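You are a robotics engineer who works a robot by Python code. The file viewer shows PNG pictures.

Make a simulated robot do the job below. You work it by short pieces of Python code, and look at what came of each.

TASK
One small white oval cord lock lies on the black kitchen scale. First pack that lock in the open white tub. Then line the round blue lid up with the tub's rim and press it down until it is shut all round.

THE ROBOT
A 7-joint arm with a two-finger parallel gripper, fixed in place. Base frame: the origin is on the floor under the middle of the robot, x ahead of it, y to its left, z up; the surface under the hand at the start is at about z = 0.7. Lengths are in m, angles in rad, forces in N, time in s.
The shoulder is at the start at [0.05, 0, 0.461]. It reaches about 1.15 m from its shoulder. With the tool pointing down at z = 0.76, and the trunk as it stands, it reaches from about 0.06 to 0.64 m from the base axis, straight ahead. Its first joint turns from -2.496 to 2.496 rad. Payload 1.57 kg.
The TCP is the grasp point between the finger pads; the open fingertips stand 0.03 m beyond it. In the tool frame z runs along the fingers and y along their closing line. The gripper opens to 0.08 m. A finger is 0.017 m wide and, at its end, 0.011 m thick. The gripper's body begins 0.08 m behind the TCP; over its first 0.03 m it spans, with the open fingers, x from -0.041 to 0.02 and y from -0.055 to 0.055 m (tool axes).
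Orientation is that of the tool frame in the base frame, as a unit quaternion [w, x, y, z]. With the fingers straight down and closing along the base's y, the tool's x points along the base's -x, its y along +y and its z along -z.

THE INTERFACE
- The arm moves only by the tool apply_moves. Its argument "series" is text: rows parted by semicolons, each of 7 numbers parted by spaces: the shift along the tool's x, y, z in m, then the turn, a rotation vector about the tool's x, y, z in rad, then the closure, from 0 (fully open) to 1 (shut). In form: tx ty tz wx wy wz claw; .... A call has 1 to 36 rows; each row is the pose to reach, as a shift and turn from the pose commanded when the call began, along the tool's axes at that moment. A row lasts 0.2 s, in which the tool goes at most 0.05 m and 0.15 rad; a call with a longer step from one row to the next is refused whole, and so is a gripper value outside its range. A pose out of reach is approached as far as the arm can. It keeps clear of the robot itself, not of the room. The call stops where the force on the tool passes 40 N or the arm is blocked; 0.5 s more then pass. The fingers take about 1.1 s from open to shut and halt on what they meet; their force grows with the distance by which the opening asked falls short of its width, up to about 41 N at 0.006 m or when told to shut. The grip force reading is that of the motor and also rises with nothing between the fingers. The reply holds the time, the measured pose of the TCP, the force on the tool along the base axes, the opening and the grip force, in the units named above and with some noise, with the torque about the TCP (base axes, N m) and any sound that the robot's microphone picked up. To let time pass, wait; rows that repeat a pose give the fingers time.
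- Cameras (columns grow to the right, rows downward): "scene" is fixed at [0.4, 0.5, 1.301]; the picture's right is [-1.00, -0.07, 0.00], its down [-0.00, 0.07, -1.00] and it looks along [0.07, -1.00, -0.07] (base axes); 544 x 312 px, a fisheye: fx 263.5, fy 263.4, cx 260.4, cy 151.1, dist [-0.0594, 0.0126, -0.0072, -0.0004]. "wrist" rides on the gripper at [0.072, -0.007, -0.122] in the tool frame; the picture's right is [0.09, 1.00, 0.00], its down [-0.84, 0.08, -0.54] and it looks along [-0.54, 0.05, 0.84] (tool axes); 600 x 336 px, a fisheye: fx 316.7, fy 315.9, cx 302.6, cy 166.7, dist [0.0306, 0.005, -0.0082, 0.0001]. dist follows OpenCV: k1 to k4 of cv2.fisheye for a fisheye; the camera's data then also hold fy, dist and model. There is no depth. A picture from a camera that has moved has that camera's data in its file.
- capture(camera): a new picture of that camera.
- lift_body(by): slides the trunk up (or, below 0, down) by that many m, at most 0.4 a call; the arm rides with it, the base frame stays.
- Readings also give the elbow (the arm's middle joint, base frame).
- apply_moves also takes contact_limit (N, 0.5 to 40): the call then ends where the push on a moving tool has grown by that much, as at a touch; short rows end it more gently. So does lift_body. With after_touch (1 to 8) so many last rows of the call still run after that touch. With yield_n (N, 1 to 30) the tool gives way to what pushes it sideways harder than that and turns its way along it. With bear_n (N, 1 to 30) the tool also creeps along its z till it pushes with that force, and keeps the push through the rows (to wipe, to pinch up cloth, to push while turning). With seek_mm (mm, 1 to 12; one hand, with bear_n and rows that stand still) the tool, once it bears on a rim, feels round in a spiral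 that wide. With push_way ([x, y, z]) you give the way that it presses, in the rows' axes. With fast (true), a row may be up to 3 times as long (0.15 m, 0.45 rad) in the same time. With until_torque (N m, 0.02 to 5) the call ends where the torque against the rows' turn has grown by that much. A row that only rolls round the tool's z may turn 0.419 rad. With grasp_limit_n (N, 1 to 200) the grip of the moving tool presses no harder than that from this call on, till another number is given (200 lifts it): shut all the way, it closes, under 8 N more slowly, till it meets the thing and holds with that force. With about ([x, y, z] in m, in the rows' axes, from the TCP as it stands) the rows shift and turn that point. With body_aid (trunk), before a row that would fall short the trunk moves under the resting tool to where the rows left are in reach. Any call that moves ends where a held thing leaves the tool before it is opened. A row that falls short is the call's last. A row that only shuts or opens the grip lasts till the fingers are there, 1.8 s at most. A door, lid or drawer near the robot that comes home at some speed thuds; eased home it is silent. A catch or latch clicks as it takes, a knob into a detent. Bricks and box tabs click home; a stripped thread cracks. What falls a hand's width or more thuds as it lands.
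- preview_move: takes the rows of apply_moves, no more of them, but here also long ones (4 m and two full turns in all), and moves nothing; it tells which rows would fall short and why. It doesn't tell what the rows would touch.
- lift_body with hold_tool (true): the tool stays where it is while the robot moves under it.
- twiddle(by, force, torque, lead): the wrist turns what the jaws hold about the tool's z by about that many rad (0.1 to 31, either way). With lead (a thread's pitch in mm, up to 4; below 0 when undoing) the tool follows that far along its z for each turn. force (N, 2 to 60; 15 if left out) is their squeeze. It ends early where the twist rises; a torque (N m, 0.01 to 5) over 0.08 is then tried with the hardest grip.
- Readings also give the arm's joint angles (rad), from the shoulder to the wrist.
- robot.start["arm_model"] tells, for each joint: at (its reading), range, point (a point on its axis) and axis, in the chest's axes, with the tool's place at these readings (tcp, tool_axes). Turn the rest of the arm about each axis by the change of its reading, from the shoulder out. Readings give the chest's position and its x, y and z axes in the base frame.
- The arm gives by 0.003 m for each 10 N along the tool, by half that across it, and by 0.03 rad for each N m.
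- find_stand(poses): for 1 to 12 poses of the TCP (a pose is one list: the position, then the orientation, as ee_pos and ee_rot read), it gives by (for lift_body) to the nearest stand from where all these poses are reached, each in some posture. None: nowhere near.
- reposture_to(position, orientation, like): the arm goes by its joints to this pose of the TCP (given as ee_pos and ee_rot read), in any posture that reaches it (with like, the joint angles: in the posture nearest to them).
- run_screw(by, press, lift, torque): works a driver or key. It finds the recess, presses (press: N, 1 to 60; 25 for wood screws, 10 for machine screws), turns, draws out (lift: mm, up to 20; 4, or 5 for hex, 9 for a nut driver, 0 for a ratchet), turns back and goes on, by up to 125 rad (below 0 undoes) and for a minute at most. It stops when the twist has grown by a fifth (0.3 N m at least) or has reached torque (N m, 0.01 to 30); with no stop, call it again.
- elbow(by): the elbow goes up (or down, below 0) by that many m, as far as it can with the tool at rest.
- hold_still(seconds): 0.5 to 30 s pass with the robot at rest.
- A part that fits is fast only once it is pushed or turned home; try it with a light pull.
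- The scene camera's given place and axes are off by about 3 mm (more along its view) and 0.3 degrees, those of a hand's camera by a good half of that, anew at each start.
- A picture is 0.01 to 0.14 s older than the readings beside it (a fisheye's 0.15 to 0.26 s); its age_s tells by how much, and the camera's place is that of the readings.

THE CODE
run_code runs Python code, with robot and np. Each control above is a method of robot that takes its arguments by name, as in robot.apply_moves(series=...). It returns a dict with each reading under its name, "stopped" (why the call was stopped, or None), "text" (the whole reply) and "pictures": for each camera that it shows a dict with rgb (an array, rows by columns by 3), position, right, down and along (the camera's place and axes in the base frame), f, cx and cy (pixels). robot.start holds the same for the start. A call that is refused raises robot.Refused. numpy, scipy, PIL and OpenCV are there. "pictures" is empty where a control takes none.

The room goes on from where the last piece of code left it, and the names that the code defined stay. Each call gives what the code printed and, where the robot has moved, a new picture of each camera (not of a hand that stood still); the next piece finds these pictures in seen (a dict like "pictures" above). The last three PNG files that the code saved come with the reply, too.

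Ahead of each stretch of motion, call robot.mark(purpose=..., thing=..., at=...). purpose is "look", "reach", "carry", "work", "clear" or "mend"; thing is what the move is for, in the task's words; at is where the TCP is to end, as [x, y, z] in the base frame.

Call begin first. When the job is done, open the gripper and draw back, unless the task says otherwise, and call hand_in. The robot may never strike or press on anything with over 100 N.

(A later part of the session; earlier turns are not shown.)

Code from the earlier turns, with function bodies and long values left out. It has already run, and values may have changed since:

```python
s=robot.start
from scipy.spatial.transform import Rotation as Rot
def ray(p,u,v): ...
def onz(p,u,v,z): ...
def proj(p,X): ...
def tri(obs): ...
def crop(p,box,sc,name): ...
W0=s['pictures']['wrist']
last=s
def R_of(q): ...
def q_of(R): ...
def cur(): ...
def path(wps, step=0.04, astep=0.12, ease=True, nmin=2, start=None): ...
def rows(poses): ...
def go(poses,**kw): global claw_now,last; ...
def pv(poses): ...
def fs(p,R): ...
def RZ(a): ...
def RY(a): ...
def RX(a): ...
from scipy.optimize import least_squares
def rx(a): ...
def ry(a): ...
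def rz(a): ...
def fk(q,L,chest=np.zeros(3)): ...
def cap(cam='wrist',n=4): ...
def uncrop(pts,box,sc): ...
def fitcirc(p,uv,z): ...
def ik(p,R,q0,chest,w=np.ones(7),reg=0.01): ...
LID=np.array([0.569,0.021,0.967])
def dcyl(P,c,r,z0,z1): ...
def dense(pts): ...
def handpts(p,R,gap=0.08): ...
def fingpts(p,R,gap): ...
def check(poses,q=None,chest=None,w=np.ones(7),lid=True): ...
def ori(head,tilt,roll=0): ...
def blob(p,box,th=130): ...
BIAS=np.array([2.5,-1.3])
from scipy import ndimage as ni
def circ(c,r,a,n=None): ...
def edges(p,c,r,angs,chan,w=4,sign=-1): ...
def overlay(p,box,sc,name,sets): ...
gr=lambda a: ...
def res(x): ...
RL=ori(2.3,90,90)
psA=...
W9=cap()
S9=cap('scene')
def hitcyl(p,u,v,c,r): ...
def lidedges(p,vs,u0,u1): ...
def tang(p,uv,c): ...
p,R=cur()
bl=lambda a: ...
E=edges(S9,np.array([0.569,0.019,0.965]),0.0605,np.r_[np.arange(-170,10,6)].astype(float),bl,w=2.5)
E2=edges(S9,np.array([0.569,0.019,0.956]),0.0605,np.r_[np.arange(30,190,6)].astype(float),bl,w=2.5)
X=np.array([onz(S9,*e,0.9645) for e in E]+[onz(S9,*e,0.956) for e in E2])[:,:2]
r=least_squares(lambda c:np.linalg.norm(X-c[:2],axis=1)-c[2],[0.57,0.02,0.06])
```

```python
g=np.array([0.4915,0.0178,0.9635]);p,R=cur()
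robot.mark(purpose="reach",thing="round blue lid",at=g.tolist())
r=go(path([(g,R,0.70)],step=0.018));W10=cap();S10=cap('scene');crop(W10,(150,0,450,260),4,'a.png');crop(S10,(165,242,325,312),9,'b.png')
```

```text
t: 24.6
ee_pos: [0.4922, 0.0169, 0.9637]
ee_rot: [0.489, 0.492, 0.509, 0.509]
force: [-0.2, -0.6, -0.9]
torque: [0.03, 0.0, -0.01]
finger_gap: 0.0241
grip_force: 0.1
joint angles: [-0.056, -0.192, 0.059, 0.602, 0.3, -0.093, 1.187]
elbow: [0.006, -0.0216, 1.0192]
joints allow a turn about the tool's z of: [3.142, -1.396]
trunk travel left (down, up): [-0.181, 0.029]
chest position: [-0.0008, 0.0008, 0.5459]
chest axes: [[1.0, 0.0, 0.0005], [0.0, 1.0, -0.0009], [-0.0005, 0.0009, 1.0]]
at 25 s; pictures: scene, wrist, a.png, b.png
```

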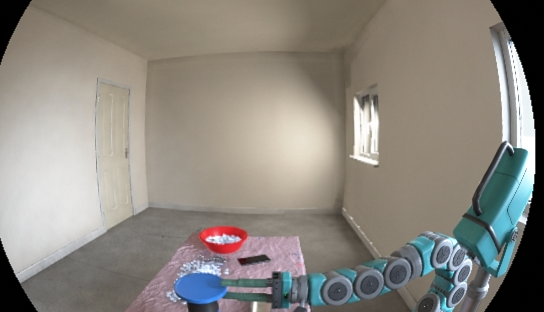

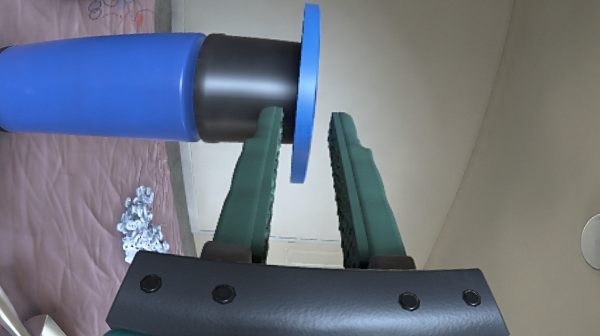

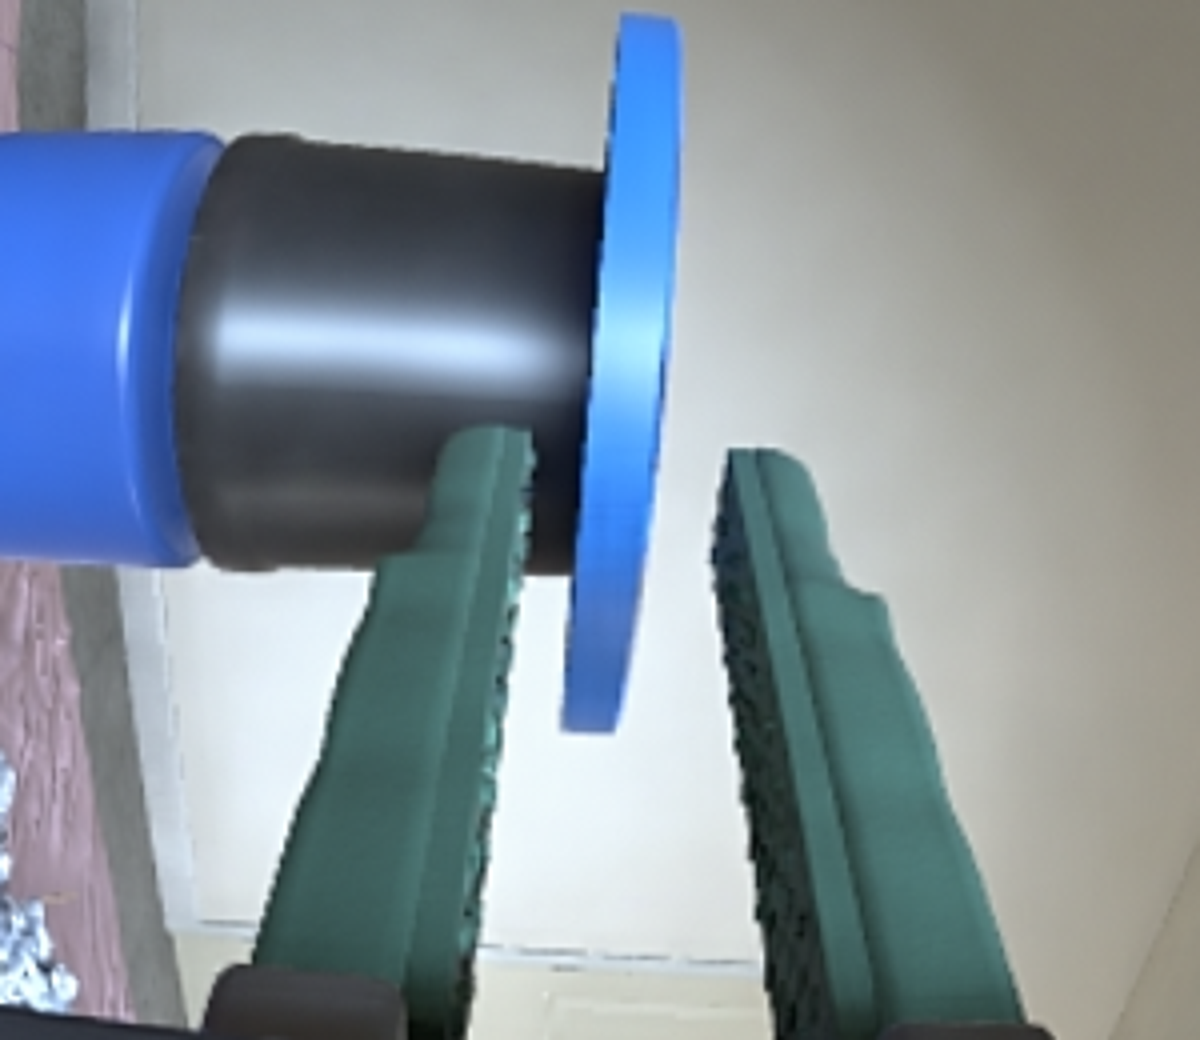

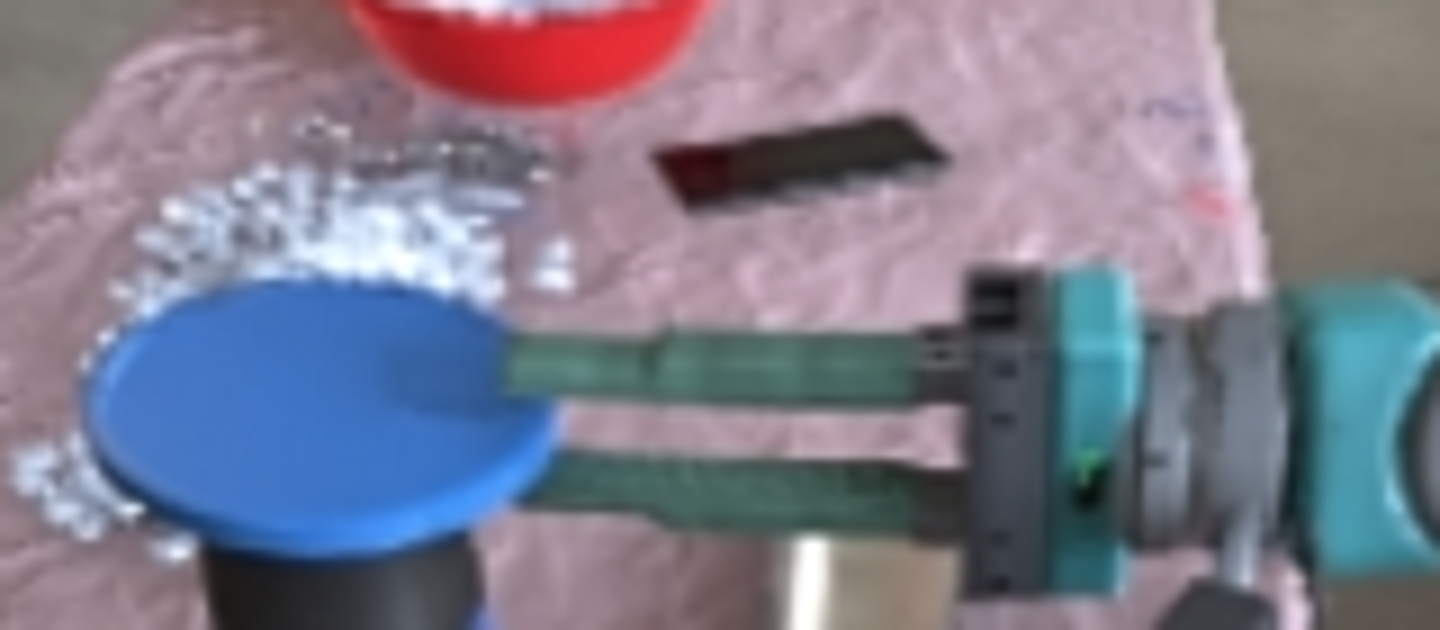

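```python
def vedge(p,u,v,w=4):
    a=p['rgb'].astype(float)[:,:,0];ss=np.arange(-w,w,0.05)
    val=np.mean([ni.map_coordinates(a,[v+ss,u+du+0*ss],order=3,mode='nearest') for du in(-2,-1,0,1,2)],0)
    return np.array([u,v+ss[np.argmax(np.abs(np.gradient(val)))]])
T=[(W9,vedge(W9,302,145),1),(W10,vedge(W10,297,182.5),1),(W10,vedge(W10,311,3.5,3),-1)]
print([t[1] for t in T])
r=least_squares(lambda x:[sg*tang(p,uv,x)-x[2] for p,uv,sg in T],[0.57,0.02,0.06]);print('3 tangents',r.x)
for rad in (0.06,0.0605,0.061,0.062):
    r=least_squares(lambda x:[sg*tang(p,uv,x)-rad for p,uv,sg in T[1:]],[0.57,0.02]);print(rad,r.x,tang(W9,T[0][1],r.x)-rad)
c=np.array([0.571,0.021])
for v,ua,ub in lidedges(W10,range(20,180,25),288,325):
    print(v,ua,ub,hitcyl(W10,ua-BIAS[0],v-BIAS[1],c,0.0605),hitcyl(W10,ub-BIAS[0],v-BIAS[1],c,0.0605)[2])
def toolpose(p):
    # tool pose from the camera's data
    Rc=np.array([p['right'],p['down'],p['along']]).T
    R=Rot.from_matrix(Rc@RCT.T);return np.array(p['position'])-R.apply(PCT),R
Rs=[];Ps=[]
for i in range(12):
    r_=robot.capture(camera='wrist');w=r_['pictures']['wrist']
    if i==0: print(r_.keys())
    if 'ee_pos' not in r_: r_=last
    R=R_of(r_['ee_rot']);Rs.append(R.as_matrix().T@np.array([w['right'],w['down'],w['along']]).T);Ps.append(R.inv().apply(w['position']-np.array(r_['ee_pos'])))
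print(np.mean(Ps,0),np.std(Ps,0),np.mean(Rs,0))
R=R_of(s['ee_rot']);print(R.inv().apply(W0['position']-np.array(s['ee_pos'])),R.as_matrix().T@np.array([W0['right'],W0['down'],W0['along']]).T)
```

```text
[array([302.  , 146.25]), array([297.  , 182.75]), array([311.  ,   3.15])]
3 tangents [0.5738 0.0192 0.0605]
0.06 [0.5722 0.0197] 0.00018601883231934846
0.0605 [0.5739 0.0191] -1.3958377029554825e-05
0.061 [0.5756 0.0186] -0.00021393558637854138
0.062 [0.579  0.0175] -0.0006138900050763826
20 302.5 320.5 [0.5373 0.0712 0.9595] 0.9688088704792717
45 301.5 320.5 [0.5246 0.0598 0.9601] 0.9693472834078114
70 298.5 319.5 [0.5172 0.0487 0.9596] 0.9696695095632957
95 296.5 316.5 [0.5127 0.0373 0.9597] 0.9692312532931378
120 294.5 314.5 [0.5106 0.0251 0.9597] 0.9694490260377312
145 292.5 310.5 [0.5113 0.011  0.9598] 0.9688837166128453
170 290.5 306.5 [ 0.5179 -0.008   0.9598] 0.9686255213852846
dict_keys(['stopped', 'text', 'taken', 'pictures'])
[ 0.0719 -0.0052 -0.1223] [0. 0. 0.] [[ 0.0934 -0.8381 -0.5376]
 [ 0.9956  0.0771  0.0528]
 [-0.0029 -0.5402  0.8416]]
[ 0.0718 -0.0063 -0.1231] [[ 0.0914 -0.837  -0.5396]
 [ 0.9959  0.0778  0.0481]
 [ 0.0016 -0.5416  0.8405]]
at 25 s; pictures: none, as the robot has not moved
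```

```python
p,R=cur();g=p+[0.0008,0,0.0008]
robot.mark(purpose="reach",thing="round blue lid",at=g.tolist())
r=go([(g,R,0.76),(g,R,1.0)],grasp_limit_n=20);W11=cap();S11=cap('scene');crop(W11,(150,0,450,260),4,'a.png');crop(S11,(165,242,325,312),9,'b.png')
```

```text
t: 25.9
ee_pos: [0.4914, 0.0184, 0.9653]
ee_rot: [0.491, 0.489, 0.51, 0.509]
force: [0.0, 0.4, 1.0]
torque: [0.02, -0.03, -0.01]
finger_gap: 0.0076
grip_force: 30.4
joint angles: [-0.056, -0.192, 0.059, 0.602, 0.297, -0.094, 1.185]
elbow: [0.0085, -0.023, 1.0198]
joints allow a turn about the tool's z of: [3.142, -1.396]
trunk travel left (down, up): [-0.181, 0.029]
chest position: [-0.0008, 0.0008, 0.5459]
chest axes: [[1.0, 0.0, 0.0005], [0.0, 1.0, -0.0009], [-0.0005, 0.0009, 1.0]]
at 26 s; pictures: scene, wrist, a.png, b.png
```

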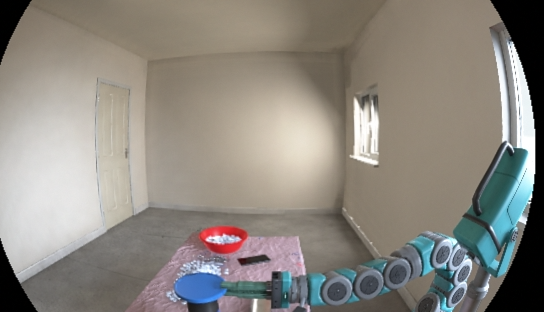

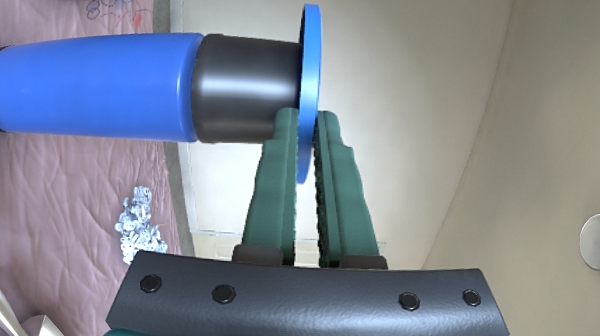

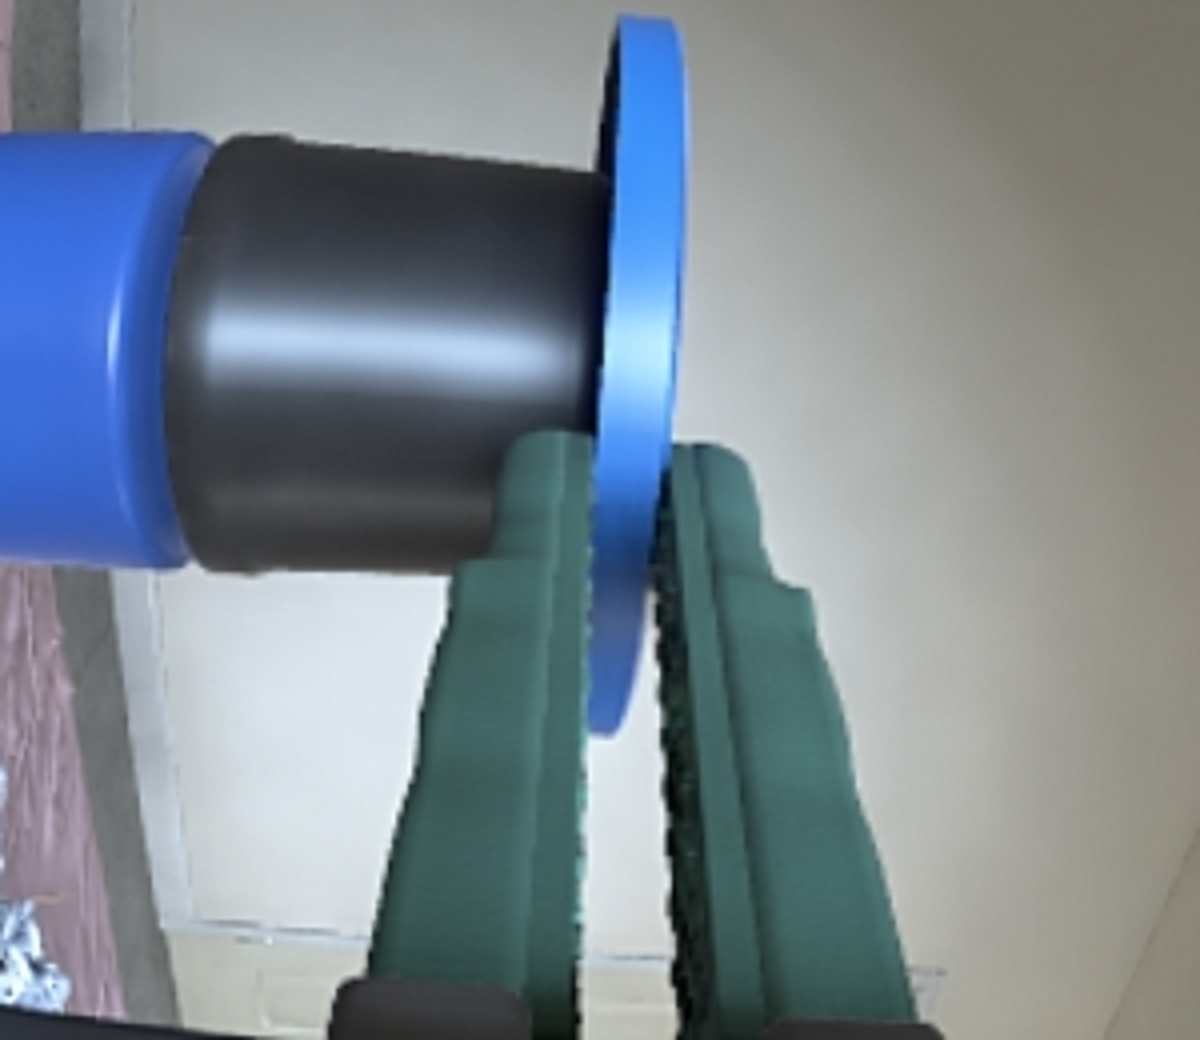

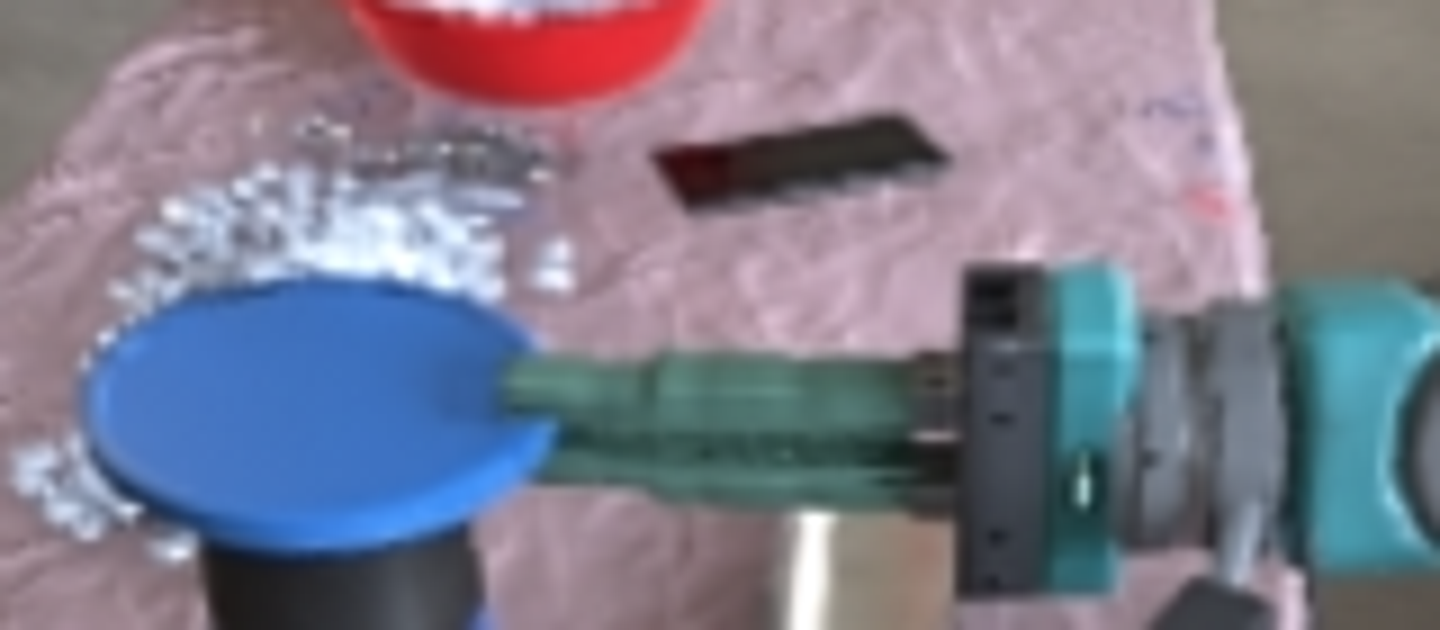

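```python
p,R=cur();g=p+[0,0,0.03]
robot.mark(purpose="carry",thing="round blue lid",at=g.tolist())
r=go(path([(g,R,1)],step=0.015));W12=cap();S12=cap('scene');crop(W12,(150,0,450,260),4,'a.png');crop(S12,(165,242,325,312),9,'b.png')
```

```text
t: 27.3
ee_pos: [0.492, 0.0179, 0.9946]
ee_rot: [0.492, 0.49, 0.509, 0.508]
force: [-0.4, -0.3, -0.4]
torque: [0.0, 0.0, 0.02]
finger_gap: 0.0091
grip_force: 0.1
joint angles: [-0.063, -0.188, 0.028, 0.574, 0.33, -0.058, 1.197]
elbow: [-0.001, -0.0148, 1.0277]
joints allow a turn about the tool's z of: [3.316, -1.92]
trunk travel left (down, up): [-0.181, 0.029]
chest position: [-0.0008, 0.0008, 0.5459]
chest axes: [[1.0, 0.0, 0.0005], [0.0, 1.0, -0.0009], [-0.0005, 0.0009, 1.0]]
at 27 s; pictures: scene, wrist, a.png, b.png
```

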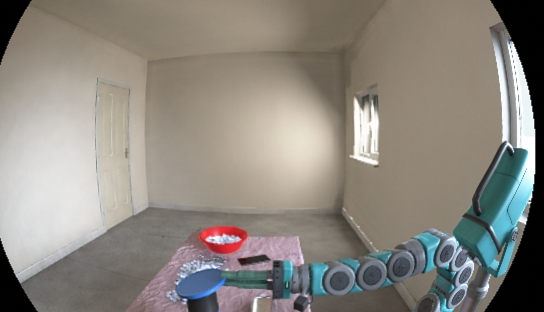

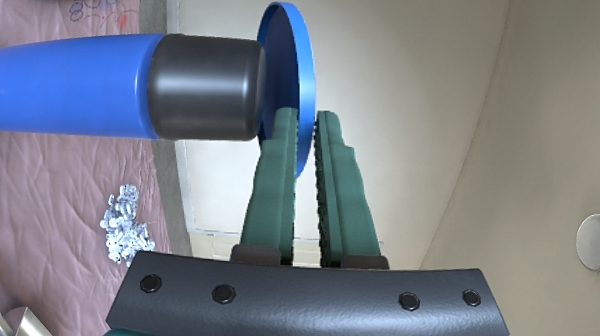

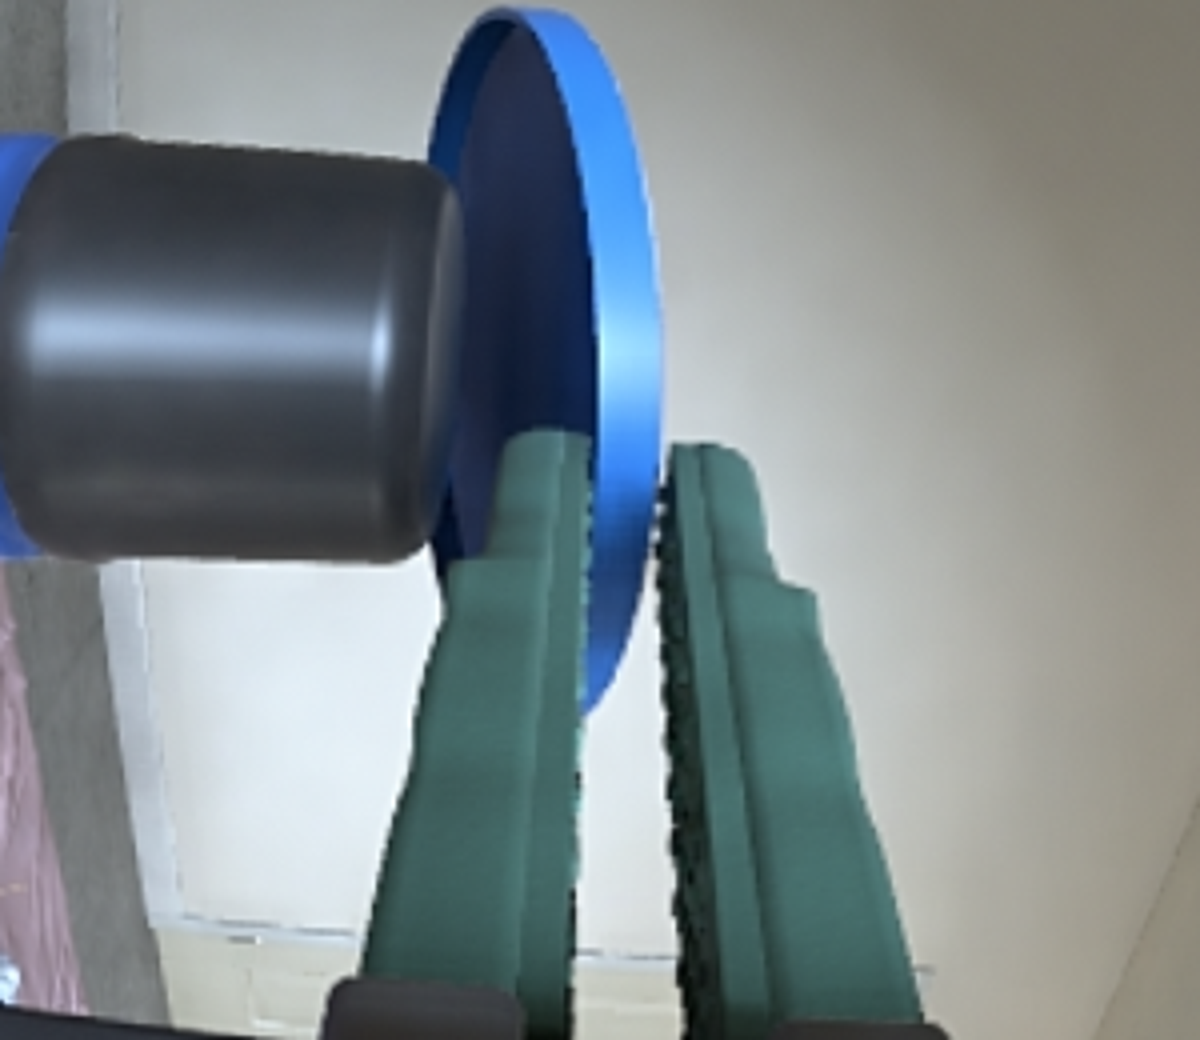

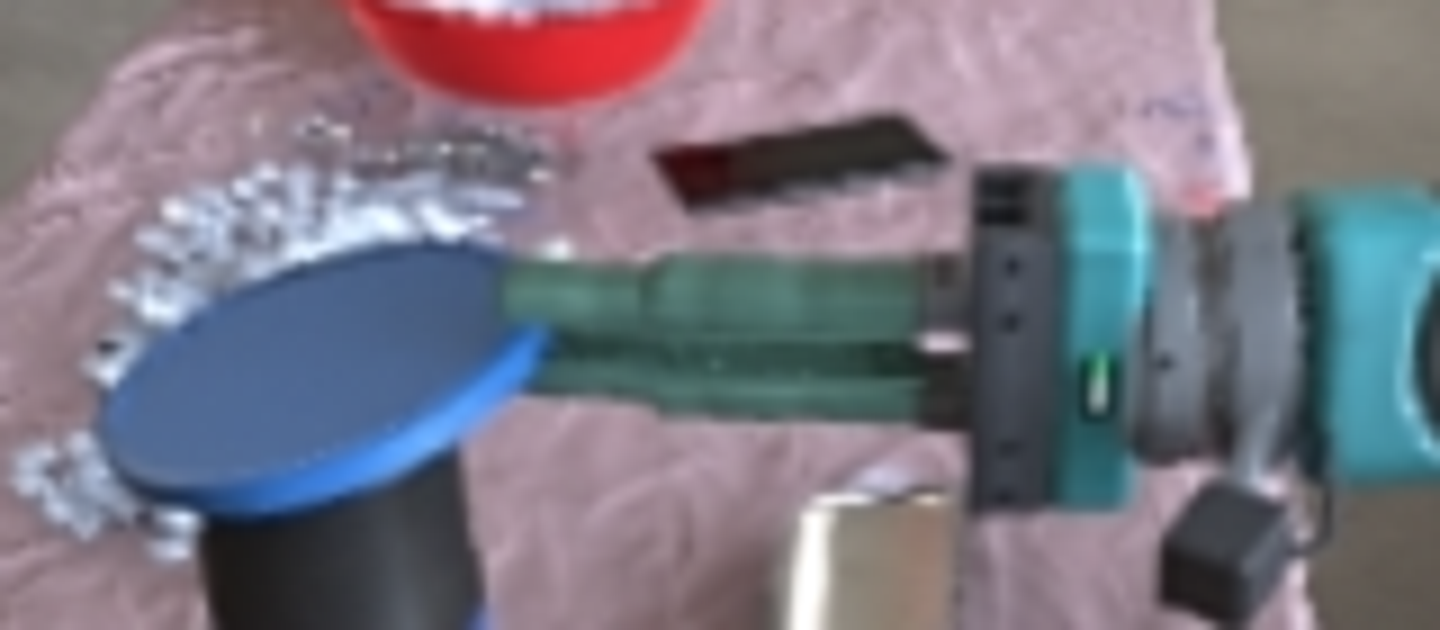

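```python
p,R=cur();g=np.array([0.4925,0.0178,0.9645])
robot.mark(purpose="mend",thing="round blue lid",at=g.tolist())
ps=[(p+(g-p)*f,R,c) for f,c in ((0.1,0.84),(0.3,0.84),(0.55,0.84),(0.78,0.84),(0.93,0.76),(1,0.76))]
r=go(ps,grasp_limit_n=200);W13=cap();S13=cap('scene');crop(W13,(150,0,450,260),4,'a.png');crop(S13,(165,242,325,312),9,'b.png')
```

```text
t: 29.1
ee_pos: [0.4919, 0.0178, 0.9654]
ee_rot: [0.489, 0.492, 0.507, 0.512]
force: [-0.3, 0.2, -0.3]
torque: [0.03, 0.0, 0.02]
finger_gap: 0.0191
grip_force: 0.1
joint angles: [-0.058, -0.192, 0.061, 0.602, 0.307, -0.096, 1.176]
elbow: [0.0053, -0.0238, 1.0192]
joints allow a turn about the tool's z of: [3.142, -1.396]
trunk travel left (down, up): [-0.181, 0.029]
chest position: [-0.0008, 0.0008, 0.5459]
chest axes: [[1.0, 0.0, 0.0005], [0.0, 1.0, -0.0009], [-0.0005, 0.0009, 1.0]]
at 29 s; pictures: scene, wrist, a.png, b.png
```

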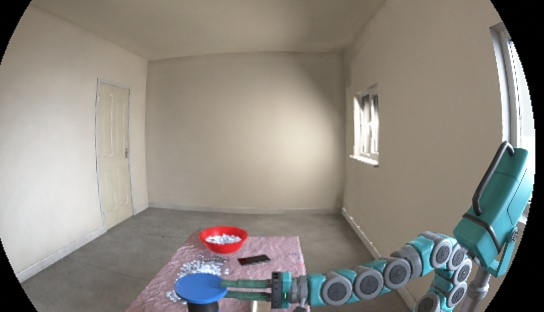

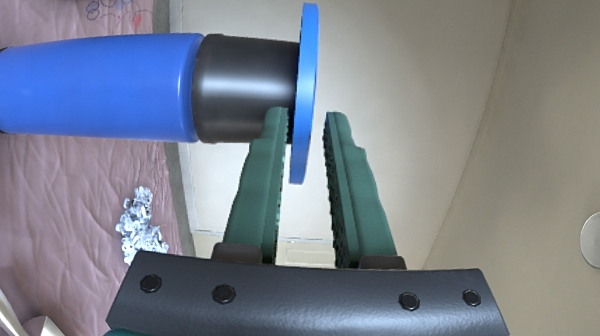

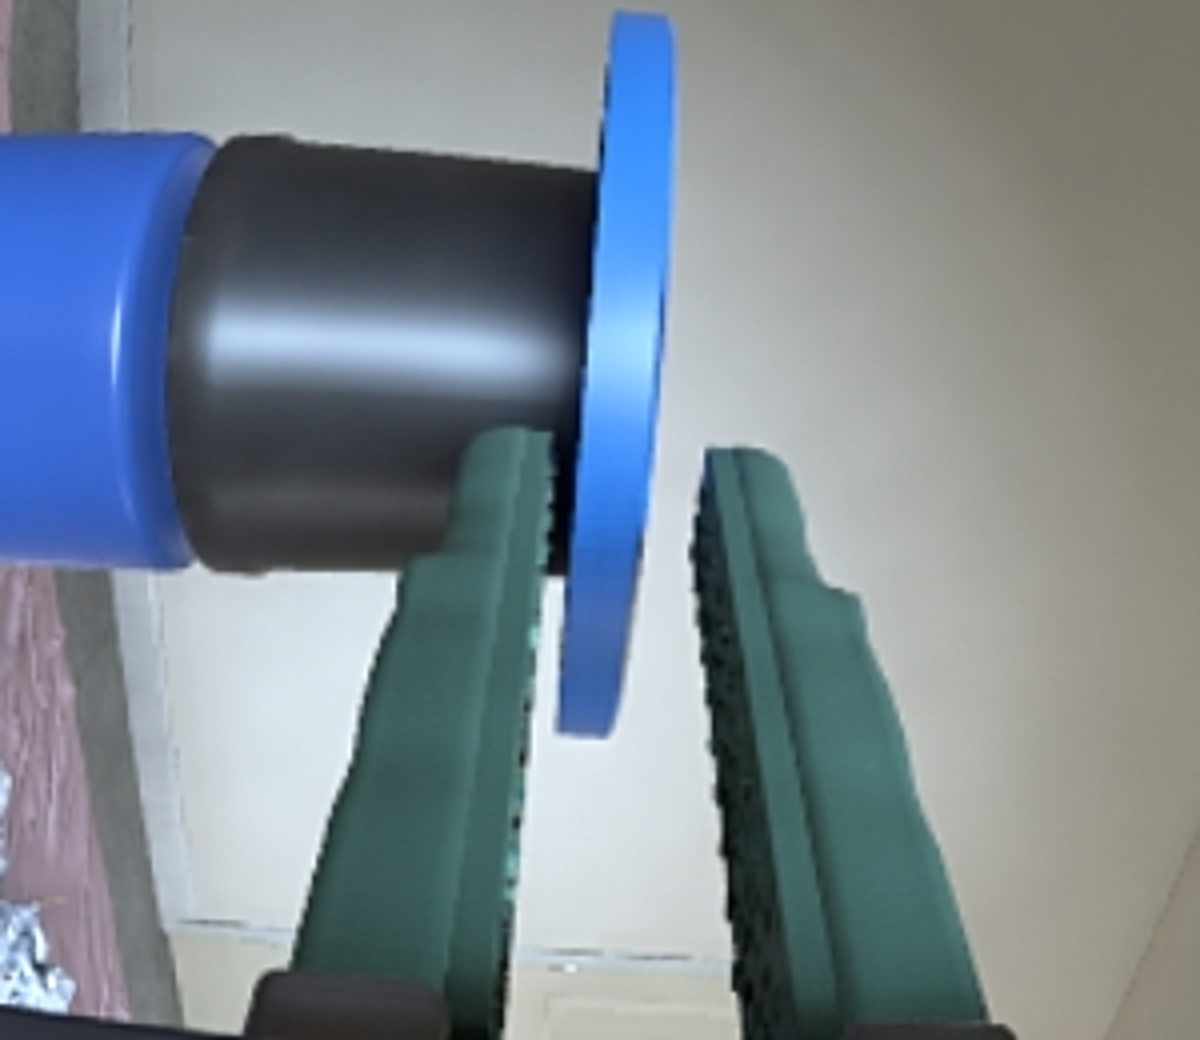

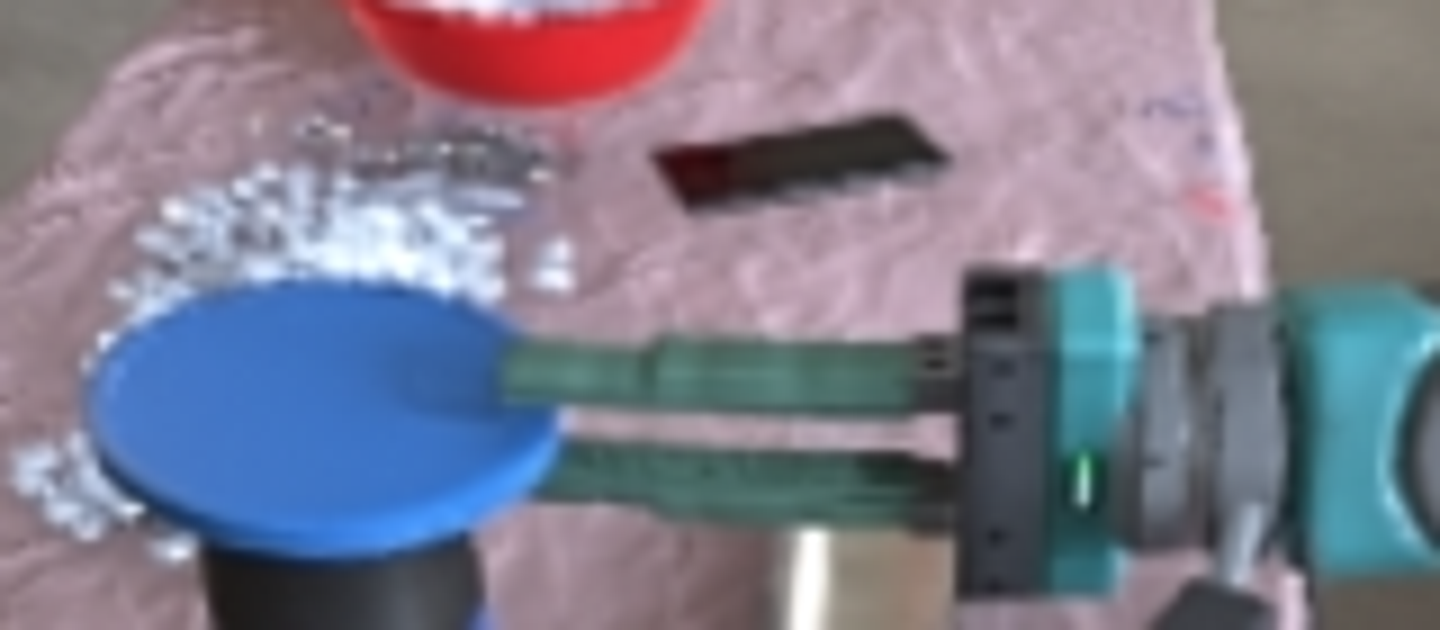

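```python
p,R=cur();g=p+R.apply([0,0,0.009])+[0,0,-0.0009]
robot.mark(purpose="mend",thing="round blue lid",at=g.tolist())
r=go([((p+g)/2,R,0.76),(g,R,0.76),(g,R,1.0)],grasp_limit_n=200);W14=cap();S14=cap('scene');crop(W14,(150,0,450,260),4,'a.png');crop(S14,(165,242,325,312),9,'b.png')
```

```text
t: 30.9
ee_pos: [0.5018, 0.0186, 0.9641]
ee_rot: [0.491, 0.49, 0.508, 0.512]
force: [0.5, -0.2, 1.2]
torque: [-0.01, -0.17, -0.01]
finger_gap: 0.0077
grip_force: 41.2
joint angles: [-0.063, -0.183, 0.065, 0.6, 0.304, -0.103, 1.173]
elbow: [0.0159, -0.0245, 1.0196]
joints allow a turn about the tool's z of: [3.142, -1.396]
trunk travel left (down, up): [-0.181, 0.029]
chest position: [-0.0008, 0.0008, 0.5459]
chest axes: [[1.0, 0.0, 0.0005], [0.0, 1.0, -0.0009], [-0.0005, 0.0009, 1.0]]
at 31 s; pictures: scene, wrist, a.png, b.png
```

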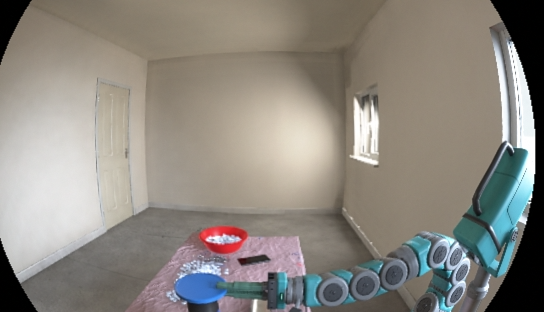

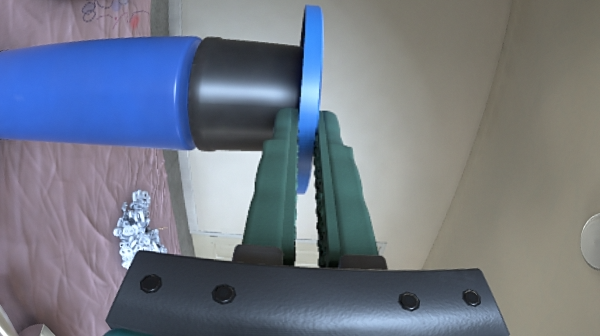

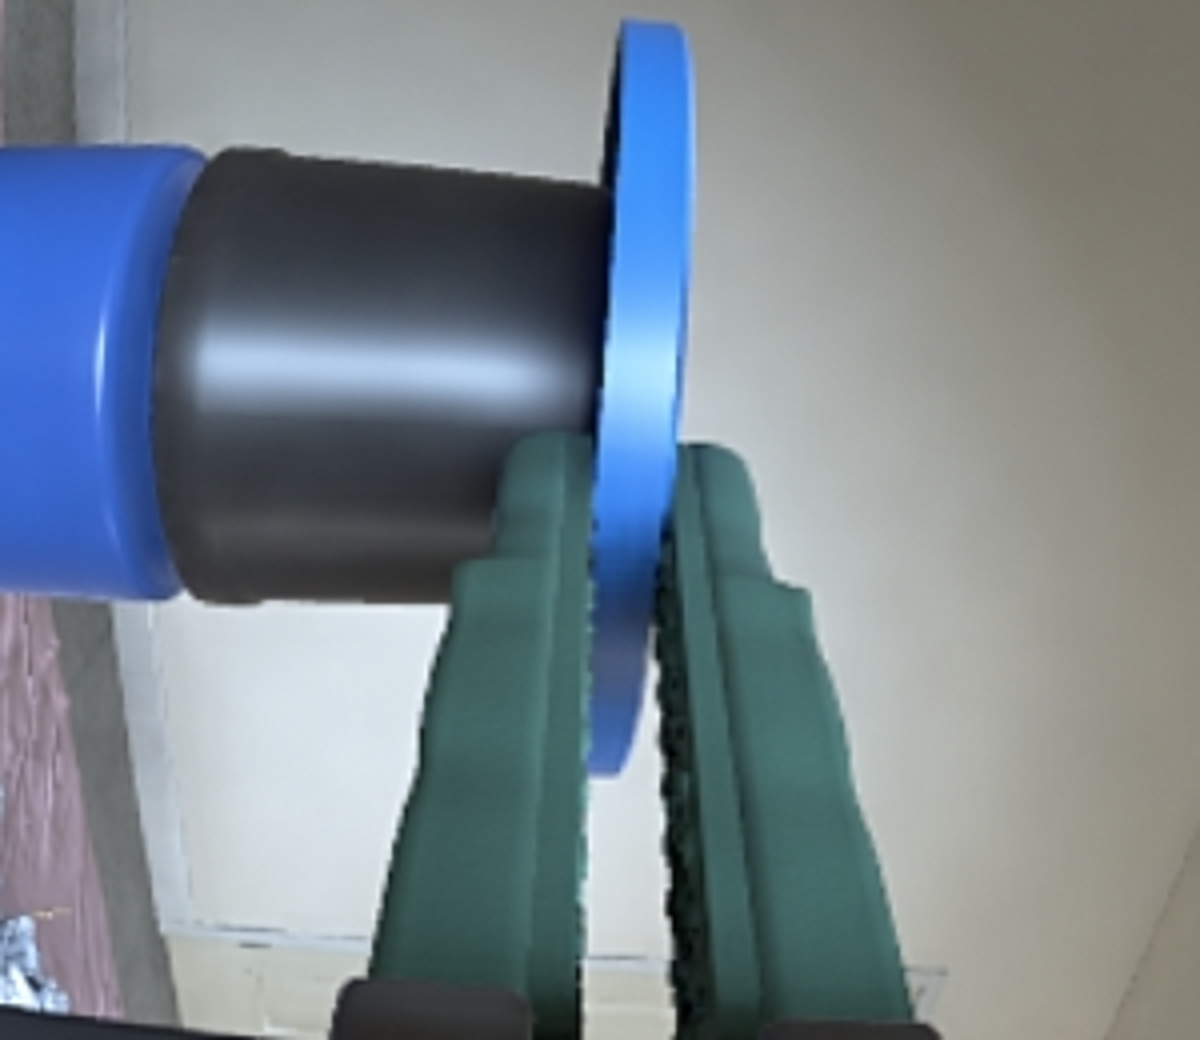

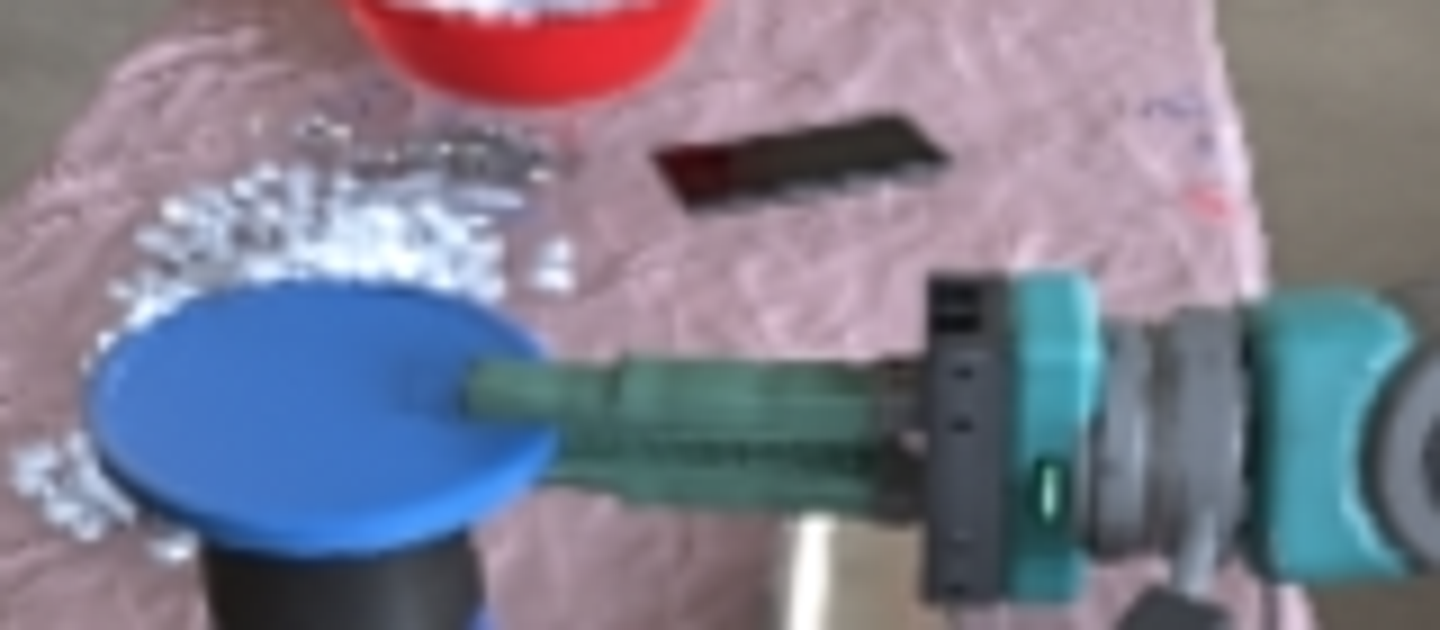

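```python
p,R=cur();g=p+[0,0,0.035]
robot.mark(purpose="carry",thing="round blue lid",at=g.tolist())
r=go(path([(g,R,1)],step=0.018));W15=cap();S15=cap('scene');crop(W15,(150,0,450,260),4,'a.png');crop(S15,(165,242,325,312),9,'b.png')
```

```text
t: 32.2
ee_pos: [0.502, 0.0207, 0.9975]
ee_rot: [0.489, 0.491, 0.508, 0.511]
force: [-0.1, 0.3, -0.2]
torque: [0.0, 0.0, -0.03]
finger_gap: 0.0076
grip_force: 40.5
joint angles: [-0.07, -0.178, 0.028, 0.567, 0.344, -0.058, 1.189]
elbow: [0.0123, -0.0135, 1.0309]
joints allow a turn about the tool's z of: [3.316, -1.92]
trunk travel left (down, up): [-0.181, 0.029]
chest position: [-0.0008, 0.0008, 0.5459]
chest axes: [[1.0, 0.0, 0.0005], [0.0, 1.0, -0.0009], [-0.0005, 0.0009, 1.0]]
at 32 s; pictures: scene, wrist, a.png, b.png
```

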